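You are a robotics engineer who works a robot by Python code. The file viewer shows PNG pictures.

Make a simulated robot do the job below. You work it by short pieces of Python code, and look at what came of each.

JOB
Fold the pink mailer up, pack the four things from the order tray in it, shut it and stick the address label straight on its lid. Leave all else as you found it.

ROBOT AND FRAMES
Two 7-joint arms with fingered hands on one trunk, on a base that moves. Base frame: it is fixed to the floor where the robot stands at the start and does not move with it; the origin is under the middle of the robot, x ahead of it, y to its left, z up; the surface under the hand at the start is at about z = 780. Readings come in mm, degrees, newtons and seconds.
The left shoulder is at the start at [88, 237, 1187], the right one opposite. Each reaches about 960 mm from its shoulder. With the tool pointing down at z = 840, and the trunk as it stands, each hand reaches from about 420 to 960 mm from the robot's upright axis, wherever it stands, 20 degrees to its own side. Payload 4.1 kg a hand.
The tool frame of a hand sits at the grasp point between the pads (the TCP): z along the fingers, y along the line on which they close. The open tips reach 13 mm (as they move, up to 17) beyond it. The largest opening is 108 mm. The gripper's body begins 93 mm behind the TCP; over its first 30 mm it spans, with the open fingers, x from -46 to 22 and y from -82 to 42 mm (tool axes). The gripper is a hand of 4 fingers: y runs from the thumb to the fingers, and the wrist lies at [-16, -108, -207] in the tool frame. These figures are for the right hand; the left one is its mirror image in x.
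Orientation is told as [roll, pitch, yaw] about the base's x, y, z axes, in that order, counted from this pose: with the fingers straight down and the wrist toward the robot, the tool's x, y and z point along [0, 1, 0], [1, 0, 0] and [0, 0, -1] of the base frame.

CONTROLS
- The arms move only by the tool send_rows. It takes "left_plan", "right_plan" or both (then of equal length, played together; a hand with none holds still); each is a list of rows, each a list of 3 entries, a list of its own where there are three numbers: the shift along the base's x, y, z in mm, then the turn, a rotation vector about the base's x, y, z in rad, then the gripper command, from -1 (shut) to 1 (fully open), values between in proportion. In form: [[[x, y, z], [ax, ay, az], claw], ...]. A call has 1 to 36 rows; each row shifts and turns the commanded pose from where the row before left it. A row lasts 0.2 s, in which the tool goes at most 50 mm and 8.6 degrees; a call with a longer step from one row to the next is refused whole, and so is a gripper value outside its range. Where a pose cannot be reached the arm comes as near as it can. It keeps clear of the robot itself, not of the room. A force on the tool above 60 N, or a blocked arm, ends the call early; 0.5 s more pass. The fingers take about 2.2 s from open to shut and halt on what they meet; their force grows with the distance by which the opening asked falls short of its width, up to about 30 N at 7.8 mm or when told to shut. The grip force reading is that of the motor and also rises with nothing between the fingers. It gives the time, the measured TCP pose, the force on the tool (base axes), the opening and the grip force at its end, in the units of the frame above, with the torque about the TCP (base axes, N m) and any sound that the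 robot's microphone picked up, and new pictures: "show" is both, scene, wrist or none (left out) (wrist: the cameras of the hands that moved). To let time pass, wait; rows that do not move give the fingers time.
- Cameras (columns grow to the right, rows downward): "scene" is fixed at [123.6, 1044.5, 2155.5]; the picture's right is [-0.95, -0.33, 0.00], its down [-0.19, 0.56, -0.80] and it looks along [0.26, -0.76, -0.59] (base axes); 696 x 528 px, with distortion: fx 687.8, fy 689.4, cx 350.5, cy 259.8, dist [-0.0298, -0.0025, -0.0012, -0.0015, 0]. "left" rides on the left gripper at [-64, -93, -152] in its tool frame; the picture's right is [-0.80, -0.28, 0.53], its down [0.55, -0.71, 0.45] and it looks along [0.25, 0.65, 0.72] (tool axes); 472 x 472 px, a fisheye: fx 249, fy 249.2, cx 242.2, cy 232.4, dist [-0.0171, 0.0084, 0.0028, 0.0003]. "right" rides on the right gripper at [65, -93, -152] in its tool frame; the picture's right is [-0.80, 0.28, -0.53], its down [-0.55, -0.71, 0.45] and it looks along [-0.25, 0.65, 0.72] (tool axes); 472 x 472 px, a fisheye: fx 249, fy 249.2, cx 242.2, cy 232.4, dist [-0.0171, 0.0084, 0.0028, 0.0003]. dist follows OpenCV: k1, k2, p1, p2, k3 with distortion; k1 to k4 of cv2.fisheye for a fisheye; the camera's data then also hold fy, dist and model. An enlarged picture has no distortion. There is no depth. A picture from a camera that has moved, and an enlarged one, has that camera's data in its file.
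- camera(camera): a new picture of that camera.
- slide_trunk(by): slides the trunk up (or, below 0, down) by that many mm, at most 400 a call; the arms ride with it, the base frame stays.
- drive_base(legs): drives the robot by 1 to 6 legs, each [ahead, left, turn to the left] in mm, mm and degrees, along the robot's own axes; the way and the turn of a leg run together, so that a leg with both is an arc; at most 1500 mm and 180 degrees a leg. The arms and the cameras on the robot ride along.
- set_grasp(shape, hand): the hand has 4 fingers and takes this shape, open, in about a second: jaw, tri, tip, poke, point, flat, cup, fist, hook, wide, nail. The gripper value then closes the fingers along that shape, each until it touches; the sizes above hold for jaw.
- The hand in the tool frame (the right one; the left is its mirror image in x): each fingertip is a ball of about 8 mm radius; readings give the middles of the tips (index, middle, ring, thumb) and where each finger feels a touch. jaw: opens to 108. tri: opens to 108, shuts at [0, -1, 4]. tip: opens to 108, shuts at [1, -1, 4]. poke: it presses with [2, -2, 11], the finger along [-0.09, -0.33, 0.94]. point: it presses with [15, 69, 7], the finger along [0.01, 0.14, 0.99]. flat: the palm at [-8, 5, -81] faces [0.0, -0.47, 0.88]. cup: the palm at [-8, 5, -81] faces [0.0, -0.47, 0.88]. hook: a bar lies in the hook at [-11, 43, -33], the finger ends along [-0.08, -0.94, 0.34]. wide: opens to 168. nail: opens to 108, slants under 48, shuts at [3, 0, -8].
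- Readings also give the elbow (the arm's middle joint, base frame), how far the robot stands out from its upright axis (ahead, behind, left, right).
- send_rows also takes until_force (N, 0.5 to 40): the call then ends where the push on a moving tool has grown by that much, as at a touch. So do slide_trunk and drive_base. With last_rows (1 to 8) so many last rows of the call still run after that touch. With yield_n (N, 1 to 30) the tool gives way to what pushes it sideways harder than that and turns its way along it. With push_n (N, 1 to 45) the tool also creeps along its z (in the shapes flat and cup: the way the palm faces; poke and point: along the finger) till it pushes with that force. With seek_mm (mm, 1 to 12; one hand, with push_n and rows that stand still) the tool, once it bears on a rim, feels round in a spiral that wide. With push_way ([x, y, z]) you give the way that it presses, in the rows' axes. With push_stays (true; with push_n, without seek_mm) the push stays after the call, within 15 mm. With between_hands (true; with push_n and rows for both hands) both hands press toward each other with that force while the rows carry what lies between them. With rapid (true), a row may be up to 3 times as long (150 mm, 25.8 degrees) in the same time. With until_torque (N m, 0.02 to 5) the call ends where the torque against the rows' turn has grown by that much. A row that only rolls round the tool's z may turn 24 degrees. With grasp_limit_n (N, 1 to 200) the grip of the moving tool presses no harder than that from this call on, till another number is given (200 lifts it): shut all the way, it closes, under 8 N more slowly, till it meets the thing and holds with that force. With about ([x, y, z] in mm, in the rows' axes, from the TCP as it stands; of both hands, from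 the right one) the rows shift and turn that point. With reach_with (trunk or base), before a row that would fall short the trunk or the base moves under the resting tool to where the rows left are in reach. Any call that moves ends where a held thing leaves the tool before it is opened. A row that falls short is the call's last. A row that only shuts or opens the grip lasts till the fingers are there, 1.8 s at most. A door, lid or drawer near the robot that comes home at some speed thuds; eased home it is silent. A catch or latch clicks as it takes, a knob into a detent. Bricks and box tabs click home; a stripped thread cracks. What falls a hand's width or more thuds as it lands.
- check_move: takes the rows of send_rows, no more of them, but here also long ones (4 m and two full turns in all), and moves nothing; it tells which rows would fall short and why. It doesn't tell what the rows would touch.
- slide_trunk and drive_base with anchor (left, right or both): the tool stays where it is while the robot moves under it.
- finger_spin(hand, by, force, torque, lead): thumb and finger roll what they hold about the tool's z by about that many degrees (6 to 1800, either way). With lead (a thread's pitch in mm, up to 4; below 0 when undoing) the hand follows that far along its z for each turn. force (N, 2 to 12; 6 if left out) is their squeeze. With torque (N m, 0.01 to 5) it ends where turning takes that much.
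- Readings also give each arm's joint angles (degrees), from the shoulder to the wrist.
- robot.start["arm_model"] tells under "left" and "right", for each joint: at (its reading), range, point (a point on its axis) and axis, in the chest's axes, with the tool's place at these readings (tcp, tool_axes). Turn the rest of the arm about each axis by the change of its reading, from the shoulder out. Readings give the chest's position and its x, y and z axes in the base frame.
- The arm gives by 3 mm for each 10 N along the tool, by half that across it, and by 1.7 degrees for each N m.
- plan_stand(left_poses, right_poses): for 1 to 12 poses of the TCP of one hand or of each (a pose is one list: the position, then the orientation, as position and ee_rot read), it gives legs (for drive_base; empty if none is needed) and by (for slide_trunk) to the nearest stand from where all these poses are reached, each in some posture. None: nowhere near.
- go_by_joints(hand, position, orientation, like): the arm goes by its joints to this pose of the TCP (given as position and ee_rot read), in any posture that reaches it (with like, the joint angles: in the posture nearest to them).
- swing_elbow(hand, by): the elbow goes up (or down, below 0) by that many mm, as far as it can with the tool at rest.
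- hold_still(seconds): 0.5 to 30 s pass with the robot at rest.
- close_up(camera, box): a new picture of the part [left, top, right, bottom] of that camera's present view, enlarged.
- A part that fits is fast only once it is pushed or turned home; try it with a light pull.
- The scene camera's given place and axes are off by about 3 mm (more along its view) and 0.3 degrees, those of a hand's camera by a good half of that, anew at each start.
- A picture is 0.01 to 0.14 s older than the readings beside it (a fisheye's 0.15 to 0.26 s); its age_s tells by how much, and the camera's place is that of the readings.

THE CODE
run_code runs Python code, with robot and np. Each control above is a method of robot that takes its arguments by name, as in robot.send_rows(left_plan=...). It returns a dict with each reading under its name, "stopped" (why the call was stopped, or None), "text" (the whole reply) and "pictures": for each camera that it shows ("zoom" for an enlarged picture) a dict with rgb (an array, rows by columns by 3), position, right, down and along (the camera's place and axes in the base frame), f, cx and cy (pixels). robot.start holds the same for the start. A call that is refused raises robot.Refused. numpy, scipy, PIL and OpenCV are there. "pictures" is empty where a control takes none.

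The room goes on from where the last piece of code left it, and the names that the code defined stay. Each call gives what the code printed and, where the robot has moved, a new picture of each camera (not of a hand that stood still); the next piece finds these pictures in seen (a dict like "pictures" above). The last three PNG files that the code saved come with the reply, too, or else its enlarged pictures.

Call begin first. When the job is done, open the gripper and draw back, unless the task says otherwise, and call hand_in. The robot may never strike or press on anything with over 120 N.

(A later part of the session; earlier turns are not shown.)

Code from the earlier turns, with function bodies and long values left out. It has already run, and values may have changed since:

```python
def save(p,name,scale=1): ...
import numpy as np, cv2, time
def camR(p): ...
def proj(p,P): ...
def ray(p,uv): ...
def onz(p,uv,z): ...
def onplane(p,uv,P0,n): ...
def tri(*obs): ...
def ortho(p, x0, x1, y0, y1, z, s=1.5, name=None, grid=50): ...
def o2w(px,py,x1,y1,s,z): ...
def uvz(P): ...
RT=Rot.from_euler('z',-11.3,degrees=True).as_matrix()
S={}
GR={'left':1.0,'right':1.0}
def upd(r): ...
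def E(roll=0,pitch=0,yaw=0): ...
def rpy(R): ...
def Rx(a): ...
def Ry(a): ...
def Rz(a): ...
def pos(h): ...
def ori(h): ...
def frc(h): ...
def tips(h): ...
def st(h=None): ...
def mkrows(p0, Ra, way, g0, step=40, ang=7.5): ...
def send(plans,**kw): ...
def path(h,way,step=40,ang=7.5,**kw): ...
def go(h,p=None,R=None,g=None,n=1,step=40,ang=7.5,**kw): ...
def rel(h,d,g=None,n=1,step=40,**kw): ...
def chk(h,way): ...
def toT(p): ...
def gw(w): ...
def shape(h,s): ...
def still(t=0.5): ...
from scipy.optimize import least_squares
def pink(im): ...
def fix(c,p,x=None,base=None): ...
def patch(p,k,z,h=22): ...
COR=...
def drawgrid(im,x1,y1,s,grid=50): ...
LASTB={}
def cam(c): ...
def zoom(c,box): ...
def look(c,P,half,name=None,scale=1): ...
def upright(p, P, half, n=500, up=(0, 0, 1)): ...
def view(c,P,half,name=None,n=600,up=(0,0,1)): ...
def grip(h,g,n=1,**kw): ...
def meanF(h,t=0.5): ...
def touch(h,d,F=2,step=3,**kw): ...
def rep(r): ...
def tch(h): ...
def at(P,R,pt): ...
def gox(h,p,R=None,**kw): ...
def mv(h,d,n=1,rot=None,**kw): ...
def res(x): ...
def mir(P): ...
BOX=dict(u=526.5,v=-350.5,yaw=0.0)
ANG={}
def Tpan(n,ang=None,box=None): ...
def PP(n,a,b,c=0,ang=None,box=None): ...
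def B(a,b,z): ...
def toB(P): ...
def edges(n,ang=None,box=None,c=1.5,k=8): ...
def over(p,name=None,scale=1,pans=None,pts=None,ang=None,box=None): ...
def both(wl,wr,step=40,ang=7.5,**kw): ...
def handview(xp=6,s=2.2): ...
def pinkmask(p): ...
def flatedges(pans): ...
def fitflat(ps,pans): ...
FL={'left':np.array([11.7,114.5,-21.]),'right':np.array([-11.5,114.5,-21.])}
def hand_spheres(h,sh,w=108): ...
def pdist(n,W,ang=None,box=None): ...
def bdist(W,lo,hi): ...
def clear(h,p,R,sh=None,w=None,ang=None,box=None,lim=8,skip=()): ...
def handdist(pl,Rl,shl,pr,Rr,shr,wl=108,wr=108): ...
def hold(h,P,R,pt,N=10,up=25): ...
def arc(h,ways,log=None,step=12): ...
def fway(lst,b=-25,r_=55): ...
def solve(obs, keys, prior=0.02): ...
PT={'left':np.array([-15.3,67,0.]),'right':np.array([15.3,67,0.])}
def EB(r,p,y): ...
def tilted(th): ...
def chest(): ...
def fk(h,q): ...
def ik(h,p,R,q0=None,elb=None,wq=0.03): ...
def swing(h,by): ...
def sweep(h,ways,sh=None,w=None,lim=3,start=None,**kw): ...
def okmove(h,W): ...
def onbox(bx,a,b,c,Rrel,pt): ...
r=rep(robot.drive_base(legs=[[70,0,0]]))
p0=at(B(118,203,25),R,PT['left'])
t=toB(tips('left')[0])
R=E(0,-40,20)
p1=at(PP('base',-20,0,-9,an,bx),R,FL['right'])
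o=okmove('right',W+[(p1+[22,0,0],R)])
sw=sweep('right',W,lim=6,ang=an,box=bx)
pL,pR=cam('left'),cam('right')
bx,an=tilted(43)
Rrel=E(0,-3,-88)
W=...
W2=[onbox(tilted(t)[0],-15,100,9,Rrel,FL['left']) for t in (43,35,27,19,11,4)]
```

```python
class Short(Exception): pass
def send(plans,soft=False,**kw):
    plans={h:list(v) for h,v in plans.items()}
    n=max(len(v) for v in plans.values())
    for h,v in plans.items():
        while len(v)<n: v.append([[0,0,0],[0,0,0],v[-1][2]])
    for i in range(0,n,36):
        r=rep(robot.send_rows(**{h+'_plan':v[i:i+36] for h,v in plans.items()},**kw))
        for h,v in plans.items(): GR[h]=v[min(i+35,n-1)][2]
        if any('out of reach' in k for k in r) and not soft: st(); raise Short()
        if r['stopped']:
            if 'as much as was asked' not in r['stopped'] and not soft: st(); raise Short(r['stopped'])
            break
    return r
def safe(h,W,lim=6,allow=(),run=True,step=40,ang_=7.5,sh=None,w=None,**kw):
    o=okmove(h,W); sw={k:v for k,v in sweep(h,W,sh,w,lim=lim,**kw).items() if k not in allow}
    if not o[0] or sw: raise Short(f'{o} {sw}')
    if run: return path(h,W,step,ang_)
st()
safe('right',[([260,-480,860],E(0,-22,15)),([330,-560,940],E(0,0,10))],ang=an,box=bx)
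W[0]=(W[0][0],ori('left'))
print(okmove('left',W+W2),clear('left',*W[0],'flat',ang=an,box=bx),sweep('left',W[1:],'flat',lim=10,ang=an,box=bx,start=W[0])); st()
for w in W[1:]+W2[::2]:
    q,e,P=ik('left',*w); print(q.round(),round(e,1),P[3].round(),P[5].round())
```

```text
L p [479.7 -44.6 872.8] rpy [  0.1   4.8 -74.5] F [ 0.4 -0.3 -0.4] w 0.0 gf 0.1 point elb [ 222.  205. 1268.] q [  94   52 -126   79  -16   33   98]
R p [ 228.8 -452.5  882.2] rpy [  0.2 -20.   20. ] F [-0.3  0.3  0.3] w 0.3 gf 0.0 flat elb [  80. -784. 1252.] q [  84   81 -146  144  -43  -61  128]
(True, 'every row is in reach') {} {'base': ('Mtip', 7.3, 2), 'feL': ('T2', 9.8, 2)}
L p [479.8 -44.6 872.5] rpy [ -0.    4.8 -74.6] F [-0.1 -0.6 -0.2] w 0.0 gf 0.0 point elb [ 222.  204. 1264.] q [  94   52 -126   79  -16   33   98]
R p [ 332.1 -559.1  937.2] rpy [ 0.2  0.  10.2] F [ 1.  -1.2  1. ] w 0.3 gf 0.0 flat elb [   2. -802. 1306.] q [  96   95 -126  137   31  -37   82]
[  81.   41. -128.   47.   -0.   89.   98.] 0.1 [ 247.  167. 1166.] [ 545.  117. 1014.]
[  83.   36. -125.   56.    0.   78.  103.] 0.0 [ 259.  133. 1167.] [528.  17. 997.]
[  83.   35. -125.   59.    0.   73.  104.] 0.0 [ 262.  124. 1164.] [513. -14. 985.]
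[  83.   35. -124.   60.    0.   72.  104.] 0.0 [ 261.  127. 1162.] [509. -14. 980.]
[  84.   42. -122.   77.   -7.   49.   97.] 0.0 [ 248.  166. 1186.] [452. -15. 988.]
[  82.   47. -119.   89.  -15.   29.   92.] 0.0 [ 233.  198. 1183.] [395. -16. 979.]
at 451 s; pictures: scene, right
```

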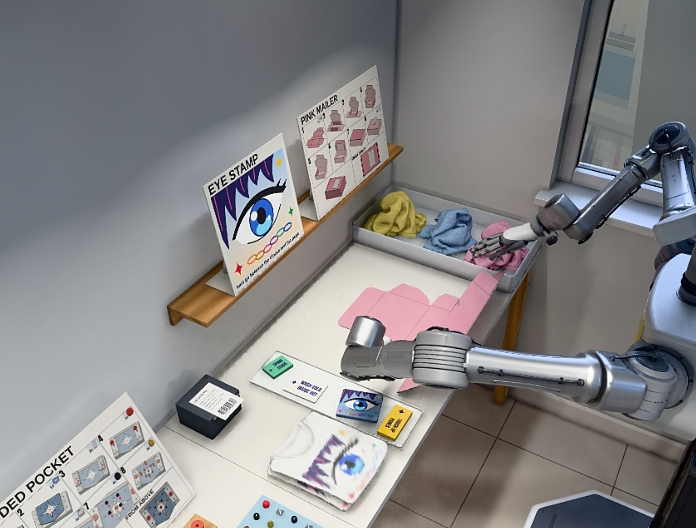

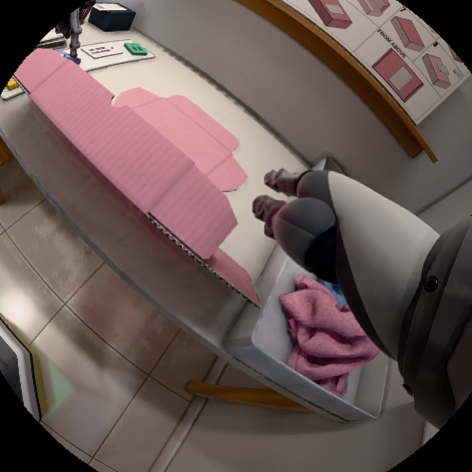

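```python
go('left',*W[0]); shape('left','flat'); still()
path('left',W[1:],step=25,ang=6); gox('left',*W[-1])
path('left',W2,step=6,ang=3); print(meanF('left'),tch('left'))
p,R=onbox(BOX,-15,100,12,Rrel,FL['left']); go('left',p,R,step=4,ang=2); touch('left',[0,0,-10],2,1.5); mv('left',[0,0,-4],2); print(meanF('left'),tch('left'))
ANG['back']=43; pL,pR=cam('left'),cam('right'); over(pL,'a.png',1.6); over(pR,'b.png',1.6); st()
```

```text
[0.05 0.07 0.44] None
[ 0.23 -0.34  4.98] {'M': [365.6, -248.9, 783.0], 'T': [331.8, -191.8, 782.9]}
L p [ 347.9 -136.1  758.1] rpy [ -0.   -3.9 -86.9] F [-0.2 -0.1  4.7] w 103.9 gf 0.0 flat elb [ 220.  222. 1157.] q [  76   50 -114   94  -26   17   91]
R p [ 331.4 -559.1  936.8] rpy [ 0.  -0.1  9.9] F [-0.2 -0.4  0.2] w 0.3 gf 0.1 flat elb [   3. -804. 1300.] q [  98   95 -126  137   32  -38   82]
at 466 s; pictures: scene, left, a.png, b.png
```

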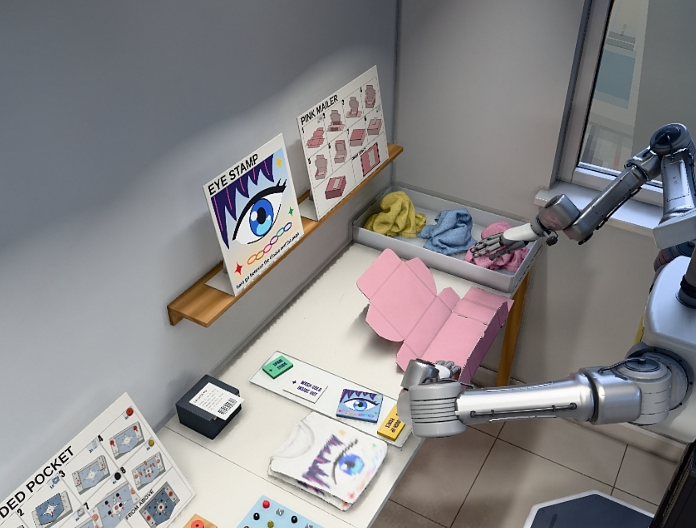

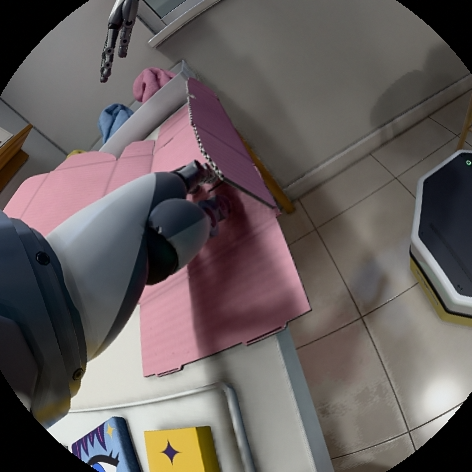

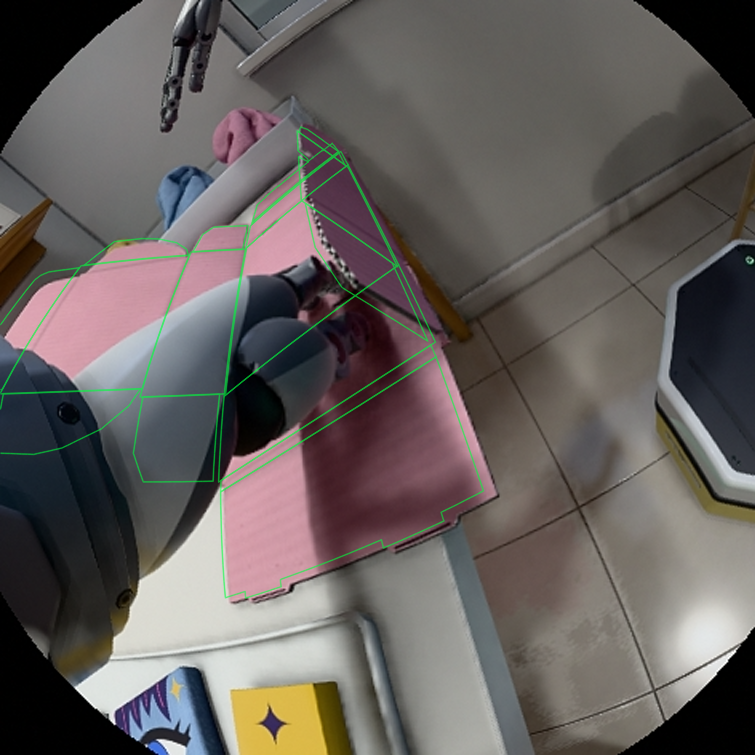

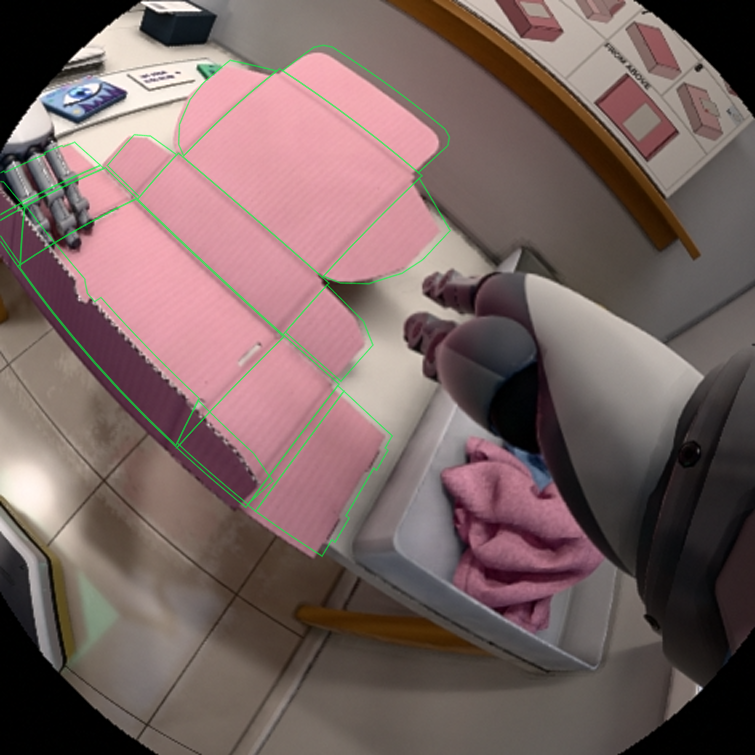

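```python
k=1.6
solve([(pL,'inL',(-71,262),np.array((497,495))/k),(pL,'inL',(71,262),np.array((230,601))/k),(pR,'inR',(71,-262),np.array((386,433))/k),(pR,'inR',(-71,-262),np.array((316,556))/k),
       (pR,'flap',((357.5,-80),(357.5,80)),np.array((385,88))/k),(pR,'wR',(268,-168),np.array((442,229))/k)],['u','v','yaw','back'])
mv('left',[0,0,5],2); rep(robot.slide_trunk(by=200,anchor='left')); print(meanF('left'),tch('left')); shape('right','jaw'); st()
JM={'left':np.array([10,62,4.]),'right':np.array([-10,62,4.])}
def lidang(th):
    d=np.clip((th-ANG['back'])/30,0,1); return dict(ANG,back=th,lid=13*d,flap=4*d)
way=[]
for th,pi in [(40,15),(50,15),(60,12),(72,10),(85,5),(97,0),(108,-5),(118,-10),(126,-14)]:
    an=lidang(th); R=EB(0,pi,8); 
    p=at(PP('flap',357.5-22,20,-9,an),R,JM['right'])
    nn=Tpan('flap',an)[:3,2]
    for i in range(30):
        c=clear('right',p,R,'jaw',108,ang=an,lim=0)
        if 'flap' not in c: break
        p=p-nn*1.0
    way.append((p,R)); q,e,P=ik('right',p,R)
    print(th,p.round(),i,clear('right',p,R,'jaw',108,ang=an),clear('left',pos('left'),ori('left'),ang=an,lim=15,skip=['base','table','sideL']),handdist(pos('left'),ori('left'),'flat',p,R,'jaw')[0],q.round(),round(e))
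W=[([450,-450,1120],EB(0,5,8)),(way[0][0]+[20,0,90],way[0][1]),(way[0][0]+[20,0,0],way[0][1])]
print(okmove('right',W+way),sweep('right',W,lim=12))
```

```text
{'u': 379.1, 'v': -344.0, 'yaw': 1.2, 'back': 41.1} res 1.2
[0.07 0.11 2.12] {'M': [363.9, -250.5, 784.8]}
L p [ 347.8 -138.4  762.4] rpy [  0.   -3.5 -86.9] F [ 0.1 -0.1  1.7] w 103.9 gf 0.0 flat elb [ 182.  170. 1185.] q [  53   35 -106   65  -22   22   72]
R p [ 331.3 -559.1 1135.2] rpy [ 0.  -0.1  9.9] F [0.1 0.  0.7] w 106.0 gf 0.1 jaw elb [   1. -805. 1500.] q [  98   96 -126  137   32  -38   82]
40 [ 619. -317.  938.] 29 {'flap': ('I1', -2.5)} {'feL': ('T2', 13.6)} 234.0 [ 76.  17. -94.  40.  84. -47.  35.] 0
50 [ 574. -318.  992.] 19 {'flap': ('I2', 0.2)} {'feL': ('T2', 13.6)} 242.1 [  84.   31. -105.   70.   79.  -45.   57.] 0
60 [ 517. -319. 1029.] 11 {'flap': ('I2', 0.6)} {'feL': ('T2', 13.6)} 244.7 [  92.   40. -113.   93.   66.  -41.   79.] 0
72 [ 441. -321. 1051.] 3 {'flap': ('Itip', 0.2)} {'feL': ('T2', 13.6)} 239.5 [  95.   48. -116.  112.   52.  -47.   95.] 0
85 [ 381. -323. 1050.] 3 {'flap': ('Itip', 0.3)} {'feL': ('T2', 13.6)} 222.8 [  90.   52. -115.  125.   35.  -56.  107.] 0
97 [ 327. -324. 1036.] 3 {'flap': ('Itip', 0.5)} {'feL': ('T2', 13.6)} 209.6 [  83.   53. -115.  134.   21.  -67.  115.] 0
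108 [ 280. -325. 1014.] 3 {'flap': ('Itip', 0.8)} {'feL': ('T2', 13.6)} 195.3 [  74.   52. -116.  138.    6.  -78.  119.] 0
118 [ 241. -326.  985.] 2 {'flap': ('Itip', 0.1)} {'feL': ('T2', 13.6)} 179.9 [  64.   49. -118.  139.   -8.  -88.  119.] 0
126 [ 214. -326.  957.] 2 {'flap': ('Itip', 0.4)} {'feL': ('T2', 13.6), 'wL': ('R1', 11.0)} 169.7 [  55.   47. -119.  136.  -19.  -92.  118.] 0
(False, 'right hand would fall short: row 6 (row 6: the arm is stretched; short by 28.0 mm and 0.0 degrees; another posture of the arm reaches the last pose; with reach_with the robot looks for a place from which the rows are in reach)') {}
at 472 s; pictures: scene, right
```

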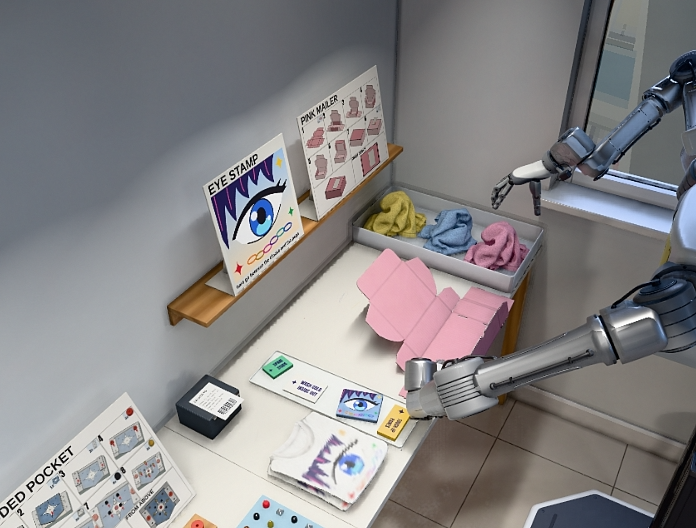

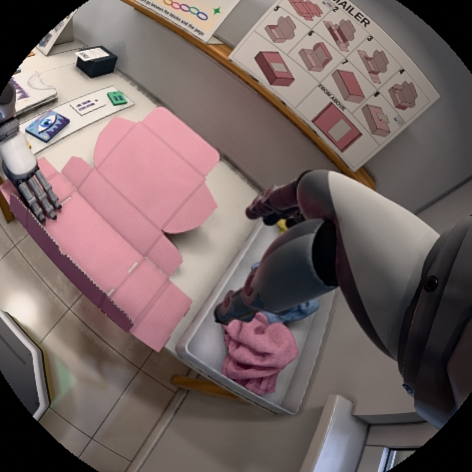

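```python
for j,(th,pi) in enumerate([(41,5),(50,8),(60,10)]):
    an=lidang(th); R=EB(0,pi,8); p=at(PP('flap',357.5,20,0,an),R,[-10,50,-14]); way[j]=(p,R); print(p,clear('right',p,R,'jaw',108,ang=an))
W=[([450,-450,1120],EB(0,5,8)),(way[0][0]+[14,0,60],way[0][1]),(way[0][0]+[14,0,0],way[0][1])]
print(okmove('right',W+way)); safe('right',W,lim=8)
def press(h,N):
    for i in range(4):
        F=meanF(h)[2]
        if abs(F-N)<2: break
        mv(h,[0,0,-np.clip((N-F)*0.4,-4,4)],2)
    print('press',round(F,1),tch(h))
press('left',14)
arc('right',way[:5],log=lambda:RT.T@S['left_mean force'],step=15)
```

```text
[ 615.17 -316.07  956.26] {'flap': ('I2', -2.3)}
[ 571.   -317.08  999.42] {'flap': ('I2', -2.3)}
[ 513.06 -318.36 1034.  ] {'flap': ('I2', -2.3)}
(True, 'every row is in reach')
press 12.3 {'M': [366.1, -250.1, 783.5], 'T': [332.6, -194.6, 783.9]}
[ 5.29 -0.7   4.5 ] {'I': [668.1, -296.7, 961.3]} [-0.4   0.42 14.04]
[0.52 0.06 0.21] {'I': [607.3, -297.4, 1017.2]} [0.15 2.47 9.44]
[0.49 0.35 0.31] {'I': [559.9, -299.4, 1042.2]} [-0.65 -0.26 13.06]
[0.67 0.4  0.01] {'I': [484.8, -306.7, 1059.5]} [-0.34  0.61 11.07]
[ 0.55 -0.52 -0.74] {'I': [424.9, -304.0, 1060.8]} [-0.6  -0.14 12.75]
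at 491 s; pictures: scene, right, left
```

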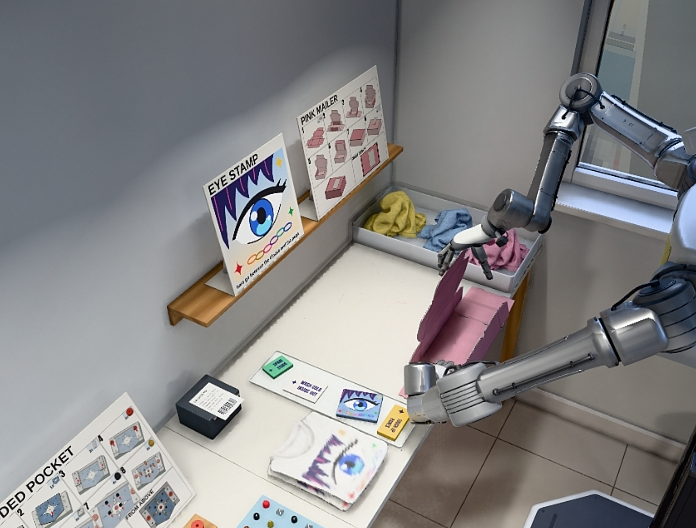

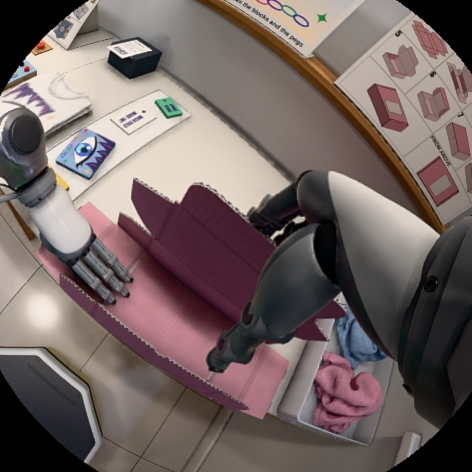

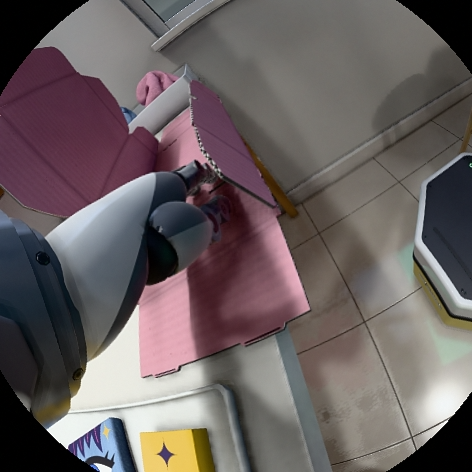

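```python
pL,pR=cam('left'),cam('right'); an=lidang(85); over(pL,'a.png',1.6,ang=an); over(pR,'b.png',1.6,ang=an)
arc('right',way[5:8],log=lambda:RT.T@S['left_mean force'],step=12)
pR2=cam('right'); over(pR2,'c.png',1.6,ang=lidang(118))
```

```text
[ 0.52 -0.05  0.26] {'I': [367.2, -306.5, 1045.0]} [ 0.06 -0.14 13.75]
[0.4  0.15 0.38] {'I': [327.3, -307.1, 1029.4]} [0.09 1.03 8.92]
[ 0.76 -0.36  0.21] {'I': [296.7, -307.5, 985.6]} [-0.52  0.08 13.06]
at 497 s; pictures: scene, right, a.png, b.png, c.png
```

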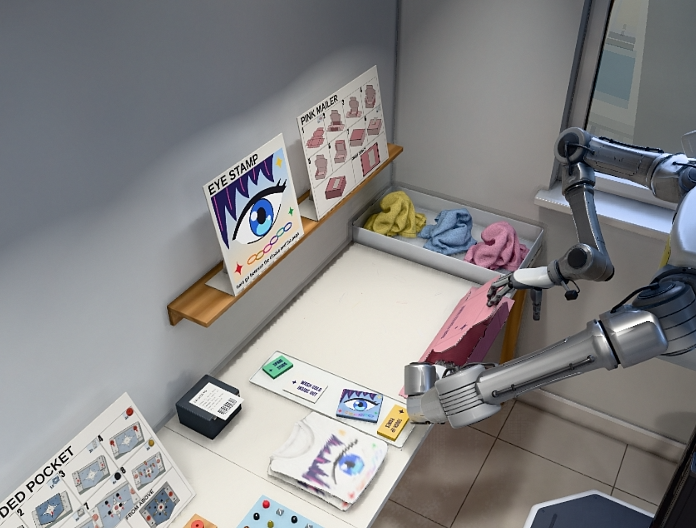

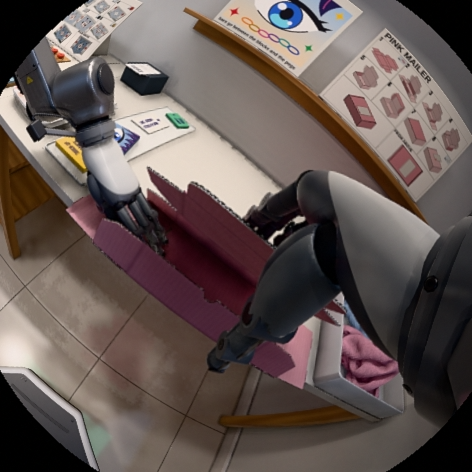

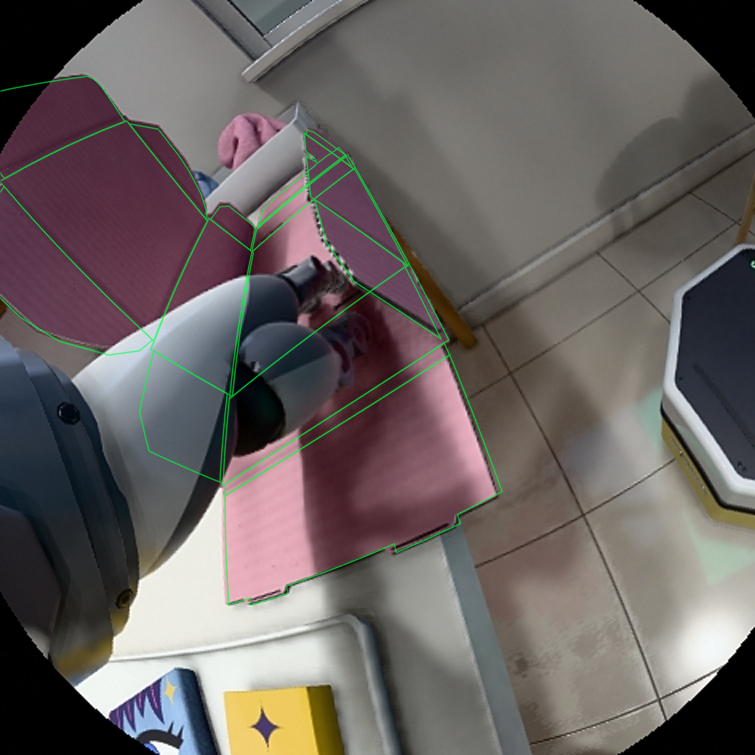

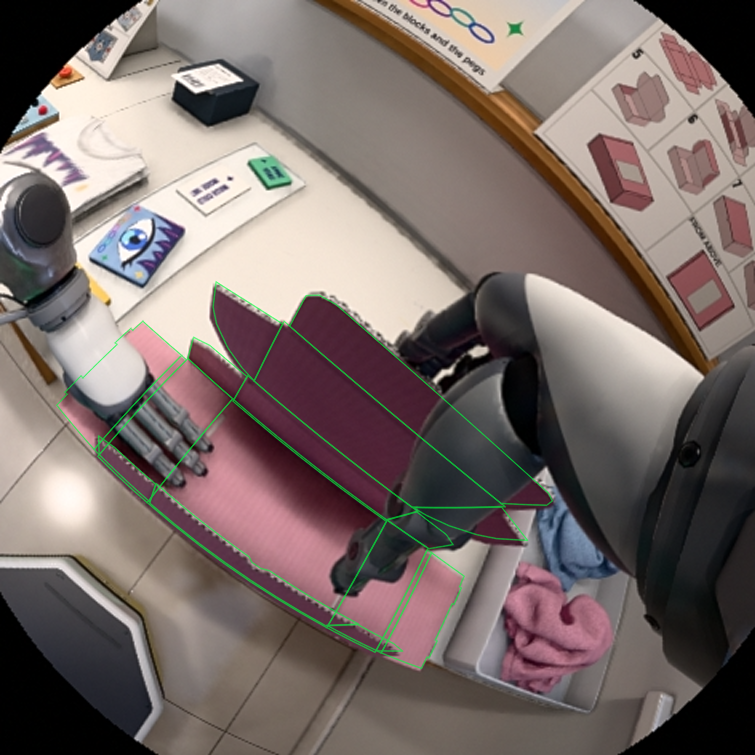

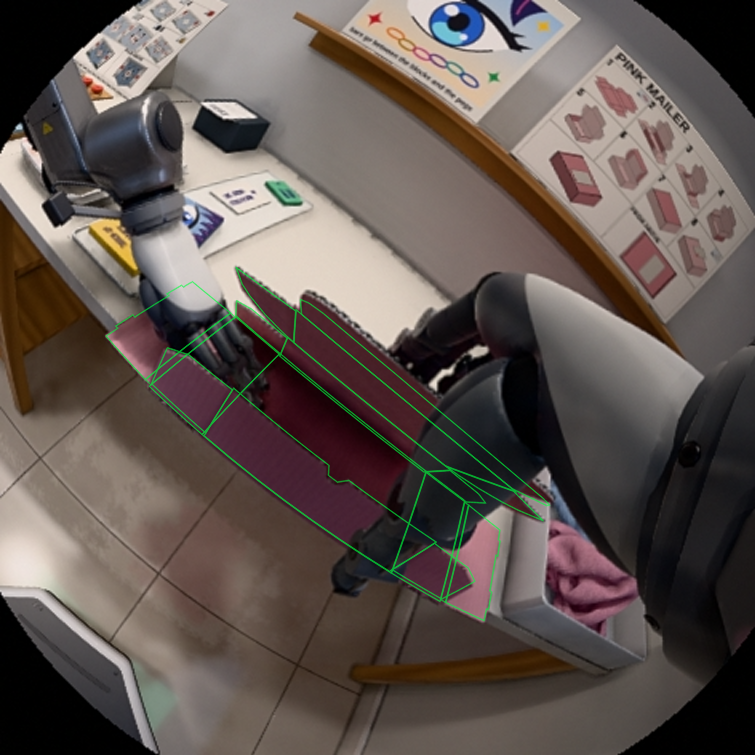

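```python
arc('right',way[8:],log=lambda:RT.T@S['left_mean force'],step=12); still(2)
path('right',[way[7],way[6],way[5],way[4],way[3]],step=15); still(1); print(tch('right'))
ANG['back']=92; pL,pR=cam('left'),cam('right'); over(pL,'a.png',1.6); over(pR,'b.png',1.6)
```

```text
[0.81 0.03 0.26] {'I': [264.2, -307.0, 962.3]} [-0.43 -1.1  13.96]
None
at 506 s; pictures: scene, right, a.png, b.png
```

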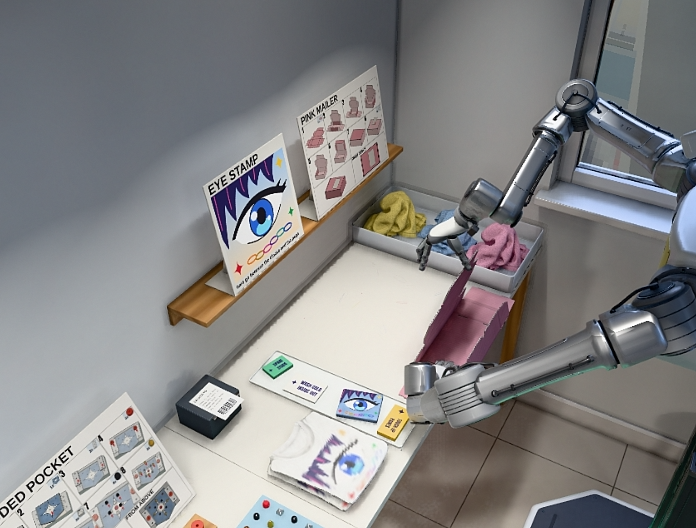

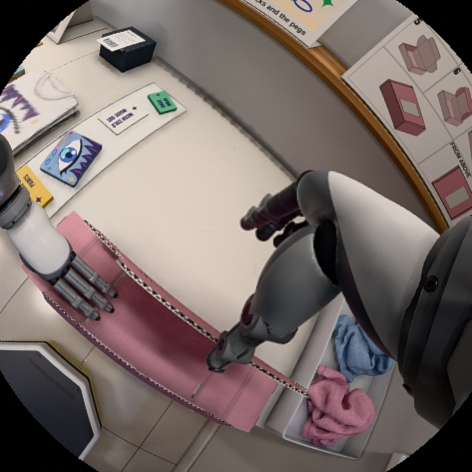

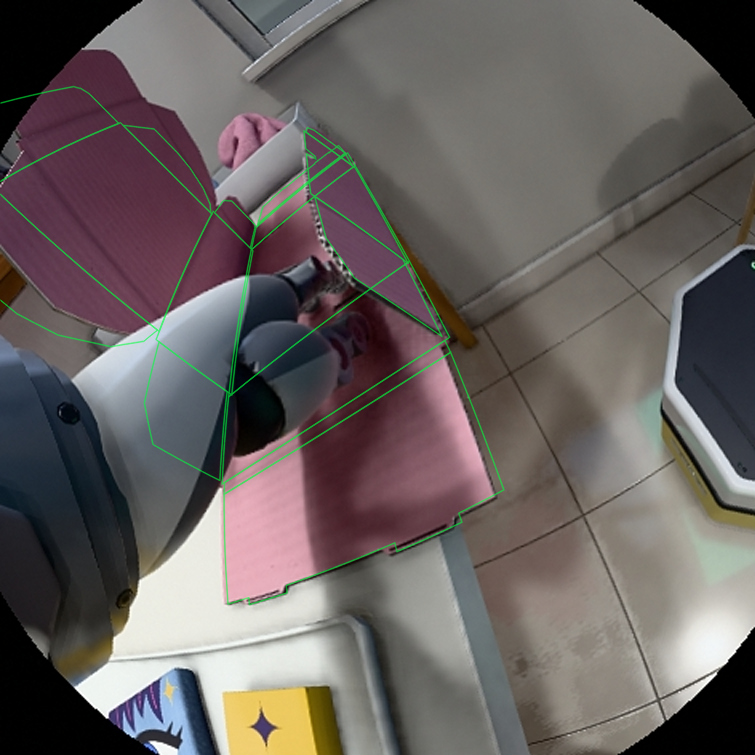

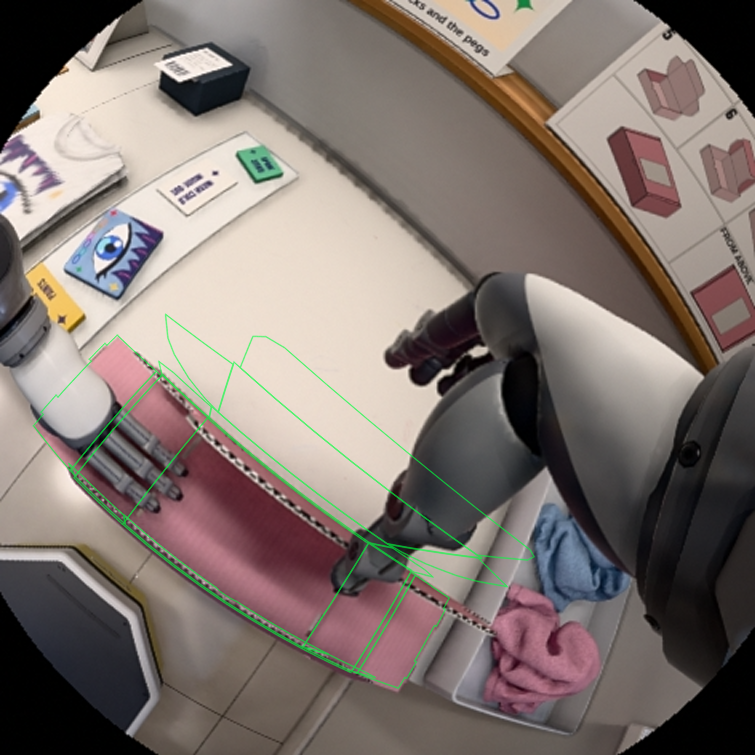

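```python
mv('right',[0,0,45],2); go('right',[330,-560,1120],E(0,10,30)); go('right',[330,-600,980],E(0,-10,40)); still()
pR=cam('right'); ANG.update(back=97,lid=6)
zR=view('right',B(60,0,140),200,n=800); over(zR,'a.png')
zS=look('scene',B(40,0,130),220); over(zS,'b.png',1.3)
```

```text
at 511 s; pictures: scene, right, a.png, b.png
```

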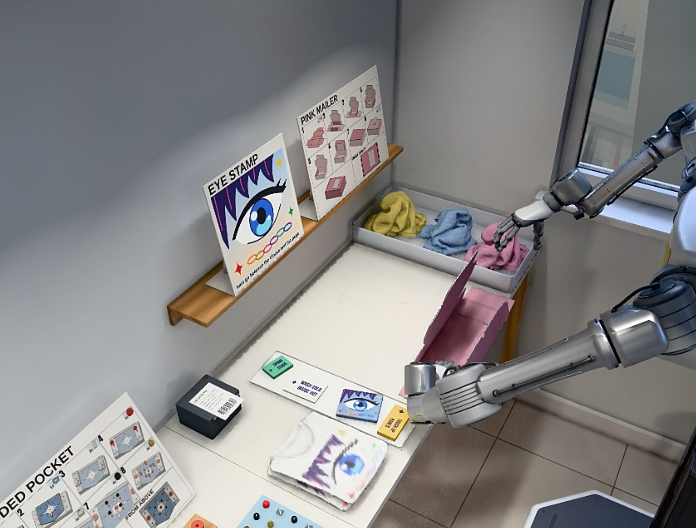

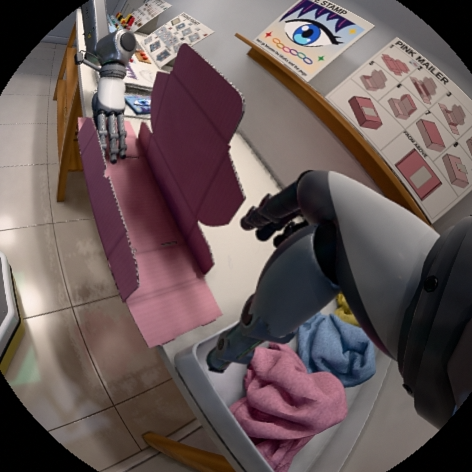

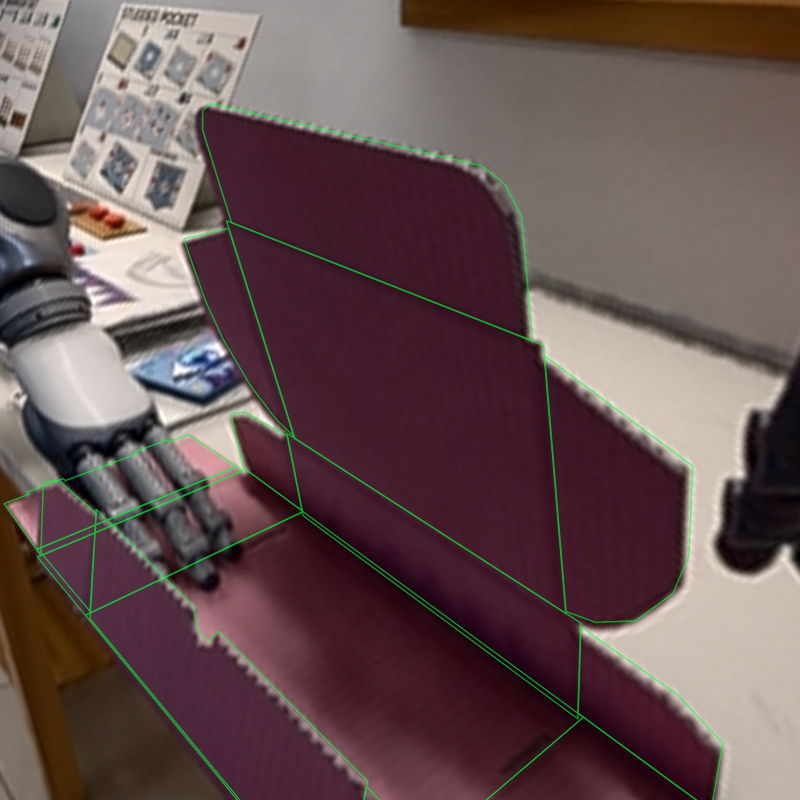

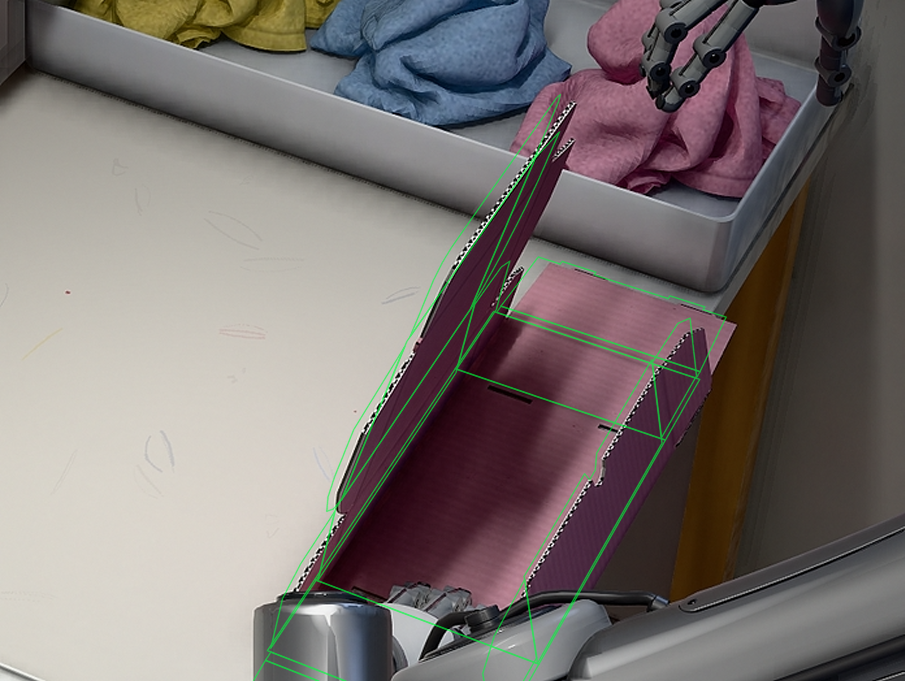

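```python
def fitscene(obs):
    global COR
    z0=obs[0][0]
    def res(x): 
        out=[]
        for p,P,px in obs:
            q=dict(p); q['position']=p['position']+np.r_[x,0]; out+=list(onz(q,px,P[2])[:2]-P[:2])
        return out
    x=least_squares(res,np.zeros(2)).x; COR['scene'][3:]+=LASTB['scene']@np.r_[x,0]; print('scene shift',x,np.abs(res(x)).max())
fitscene([(zS,PP('inR',-71,-262,1.5),np.array((737,324))/1.3),(zS,PP('inR',71,-262,1.5),np.array((547,264))/1.3),(zS,PP('base',41,-112.5,1.5),np.array((510,395))/1.3)])
way=[]
for th,l in [(104,6),(97,6),(88,2),(78,-3),(68,-7),(60,-9),(55,-10)]:
    an=dict(ANG,back=th,lid=l,flap=(l-6)/4); R=EB(0,-25+(104-th)*0.3,8); p=at(PP('flap',357.5-22,40,9,an),R,JM['right']); way.append((p,R))
    print(th,p.round(),clear('right',p,R,'jaw',108,ang=an))
W=[([250,-500,1040],E(0,-20,20)),(way[0][0]+[-25,0,0],way[0][1])]
print(okmove('right',W+way)); safe('right',W,lim=8)
press('left',14)
path('right',way,step=15); print(meanF('right'),tch('right'),RT.T@S['left_mean force']); still(1)
path('right',way[::-1][1:],step=15); still(1); print(tch('right'))
ANG.update(back=86,lid=2); zS=look('scene',B(40,0,130),220); over(zS,'b.png',1.3); over(cam('left'),'a.png',1.6)
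```

```text
scene shift [ 9.34 -3.72] 1.1109828280222587
104 [ 306. -304. 1001.] {'flap': ('M2', -6.4)}
97 [ 335. -303. 1013.] {'flap': ('M2', -4.8)}
88 [ 388. -302. 1023.] {'flap': ('M2', -0.9)}
78 [ 450. -301. 1020.] {'flap': ('Rtip', 0.2)}
68 [ 505. -300. 1004.] {'flap': ('Mtip', 0.3)}
60 [ 542. -299.  984.] {'flap': ('Mtip', 0.3)}
55 [ 562. -299.  970.] {'flap': ('Mtip', 0.3)}
(True, 'every row is in reach')
press 12.3 {'M': [365.1, -250.5, 782.3], 'T': [332.4, -193.7, 782.1]}
[-0.25 -0.03  0.22] None [-0.4  -0.55 12.34]
None
at 527 s; pictures: scene, right, b.png, a.png
```

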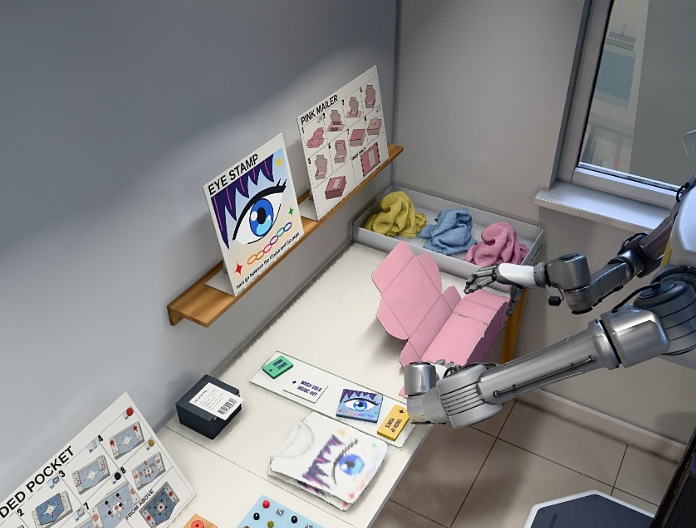

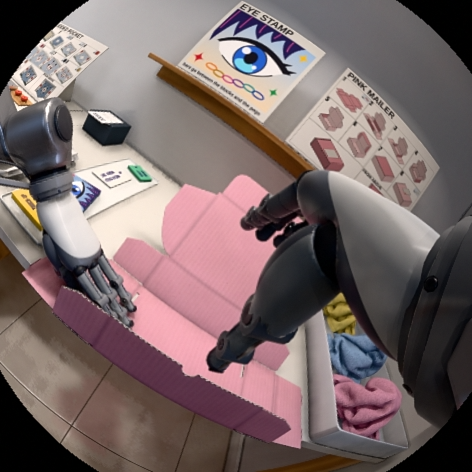

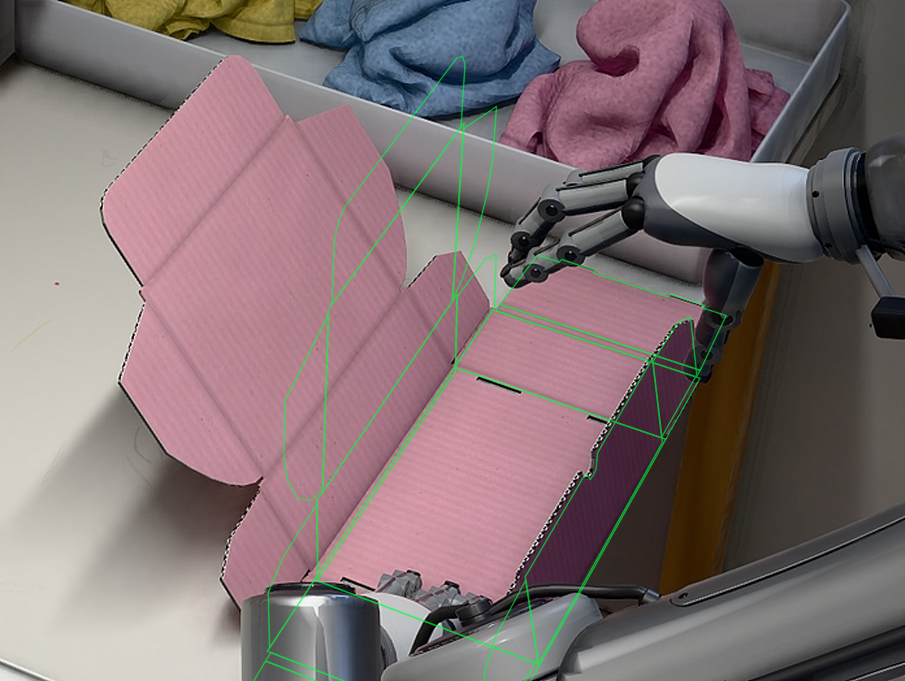

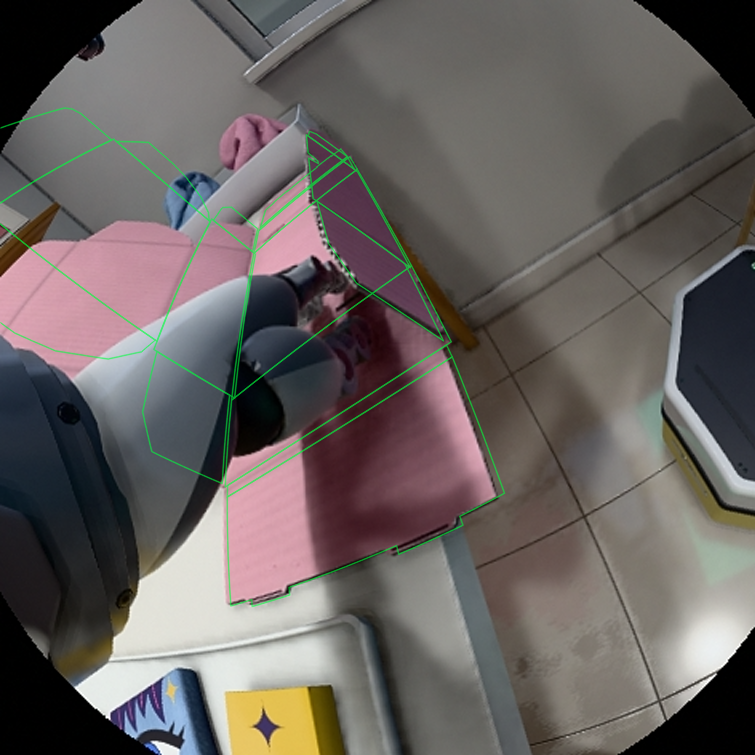

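```python
k=1.3
solve([(zS,'beL',(128,188),np.array((222,580))/k),(zS,'beR',(128,-188),np.array((461,251))/k),(zS,'wL',(268,168),np.array((121,382))/k),(zS,'wR',(268,-168),np.array((348,106))/k),(zS,'lid',(293.5,107),np.array((143,293))/k),(zS,'flap',((357.5,-80),(357.5,80)),np.array((165,125))/k)],['back','lid','flap'])
def lidway(lst,b=20):
    way=[]
    for th,pi in lst:
        d=np.clip((th-ANG['back'])/30,0,1); an=dict(ANG,back=th,lid=ANG['lid']+(13-ANG['lid'])*d,flap=4*d); R=EB(0,pi,8)
        if th<66: p=at(PP('flap',357.5,b,0,an),R,[-10,48,-8])
        else:
            p=at(PP('flap',357.5-22,b,-9,an),R,JM['right']); nn=Tpan('flap',an)[:3,2]
            for i in range(30):
                if 'flap' not in clear('right',p,R,'jaw',108,ang=an,lim=0): break
                p=p-nn
        way.append((p,R))
    return way
way=lidway([(ANG['back'],10),(62,10),(72,10),(85,5),(97,0),(108,-5),(116,-9)])
W=[([400,-310,1100],EB(0,0,8)),(way[0][0]+[15,0,70],way[0][1]),(way[0][0]+[15,0,0],way[0][1])]
print(okmove('right',W+way)); safe('right',W,lim=8); press('left',14)
arc('right',way,step=15); still(2)
path('right',[way[5],way[4],way[3],way[2]],step=15); still(1); print(tch('right'))
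ANG.update(back=86,lid=5,flap=0); zS=look('scene',B(40,0,130),220); over(zS,'b.png',1.3)
```

```text
{'back': 53.7, 'lid': -1.1, 'flap': -10.7} res 4.0
(True, 'every row is in reach')
Traceback (most recent call last):
  File "code53", line 18, in <module>
    print(okmove('right',W+way)); safe('right',W,lim=8); press('left',14)
                                  ~~~~^^^^^^^^^^^^^^^^^
  File "code45", line 18, in safe
    if not o[0] or sw: raise Short(f'{o} {sw}')
                       ^^^^^^^^^^^^^^^^^^^^^^^^
Short: (True, 'every row is in reach') {'flap': ('Itip', 4.8, 2)}
at 527 s; pictures: scene
```

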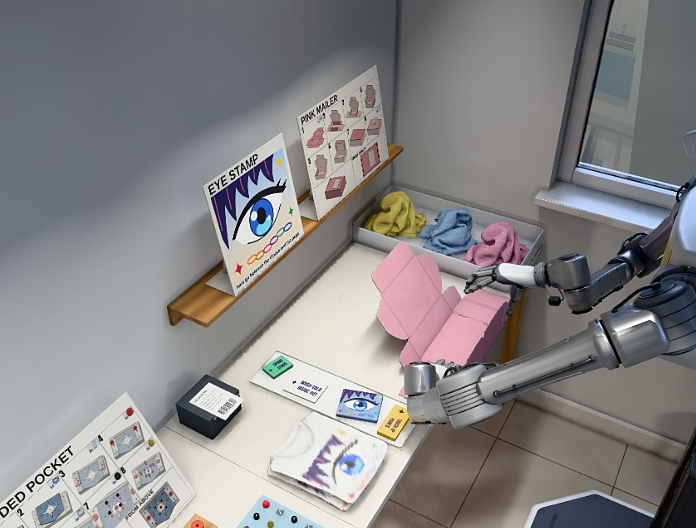

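```python
W=[([400,-310,1100],EB(0,0,8)),(way[0][0]+[28,0,70],way[0][1]),(way[0][0]+[28,0,0],way[0][1])]
safe('right',W,lim=8); press('left',14)
arc('right',way,step=15); still(2)
path('right',[way[5],way[4],way[3],way[2]],step=15); still(1); print(tch('right'))
ANG.update(back=86,lid=5,flap=0); zS=look('scene',B(40,0,130),220); over(zS,'b.png',1.3)
```

```text
press 14.0 {'M': [365.6, -249.8, 783.3], 'T': [330.9, -192.7, 782.6]}
[ 0.05 -0.19  0.31] None 
[-0.28 -0.25  0.14] None 
[ 0.24 -0.08 -0.06] None 
[ 0.46 -0.13  0.28] {'I': [425.2, -305.3, 1061.4]} 
[ 0.4   0.4  -0.08] {'I': [368.4, -306.9, 1048.0]} 
[ 0.2  -0.33  0.47] {'I': [323.9, -308.8, 1025.7]} 
[0.31 0.5  0.81] {'I': [300.5, -305.6, 994.3]} 
None
at 552 s; pictures: scene, right, left, b.png
```

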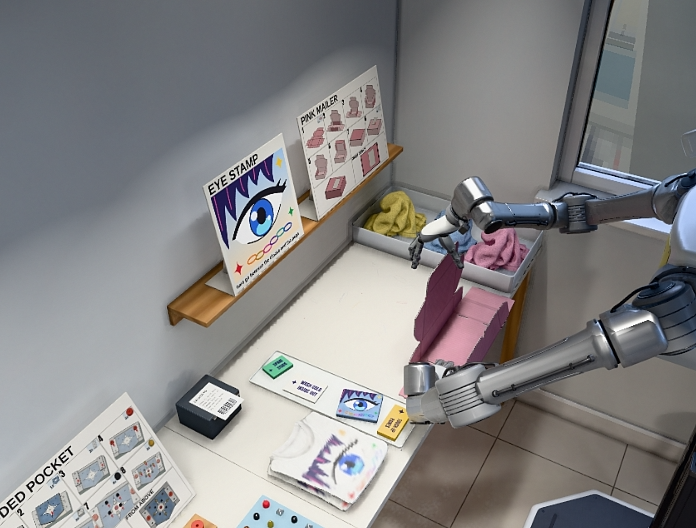

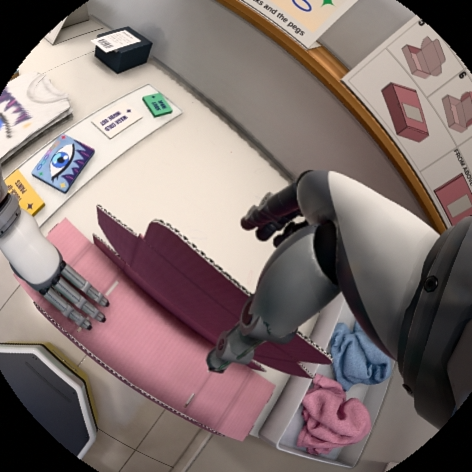

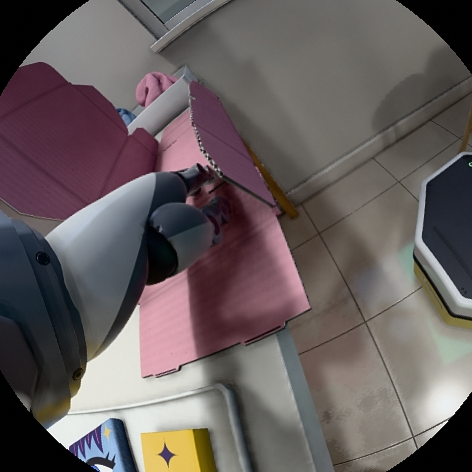

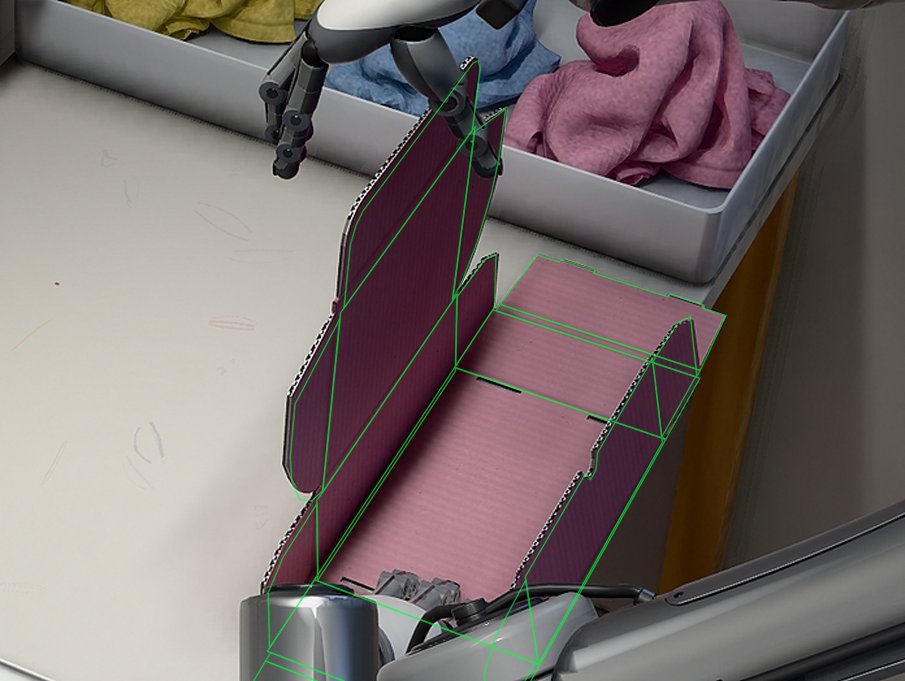

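```python
ANG.update(back=85,lid=5,flap=0)
mv('right',[0,0,60],2); safe('right',[([330,-560,1110],E(0,0,20)),([260,-580,960],E(0,0,20))],lim=10)
mv('left',[0,0,12],4); safe('left',[(pos('left')+[0,10,60],None),([345,-130,930],EB(0,-1,-75))],lim=3); shape('left','jaw'); still()
def holdjaw(h,a,b,yaw,N=20,run=True):
    R=EB(0,-1,yaw); p=B(a,b,3+10.5)
    safe(h,[(p+[0,0,110],R),(p+[0,0,8],R)],lim=5,sh='jaw',w=108,run=run)
    if run: gox(h,p+[0,0,6],R); touch(h,[0,0,-12],2.5,1.5); press(h,N)
pL,pR=cam('left'),cam('right'); fitflat([pL,pR],['inL','inR'])
holdjaw('left',-8,25,-78,18)
shape('right','point'); st()
```

```text
fit {'u': 376.7, 'v': -342.5, 'yaw': 1.0} 99 0.84
press 18.2 {'M': [393.9, -376.2, 782.2], 'T': [358.4, -250.6, 782.0]}
L p [ 368.8 -316.4  792.7] rpy [  0.1  -1.8 -77. ] F [-2.3  1.9 18. ] w 101.9 gf 0.0 jaw elb [ 237.   30. 1212.] q [  67   15 -119   62  -11    6   92]
R p [ 258.9 -581.4  960.6] rpy [ 0.1  0.2 19.8] F [-0.4 -1.1 -0.1] w 0.0 gf 0.0 point elb [-154. -759. 1133.] q [-10  54 -13 132  36 -62  19]
at 570 s; pictures: scene, right, left
```

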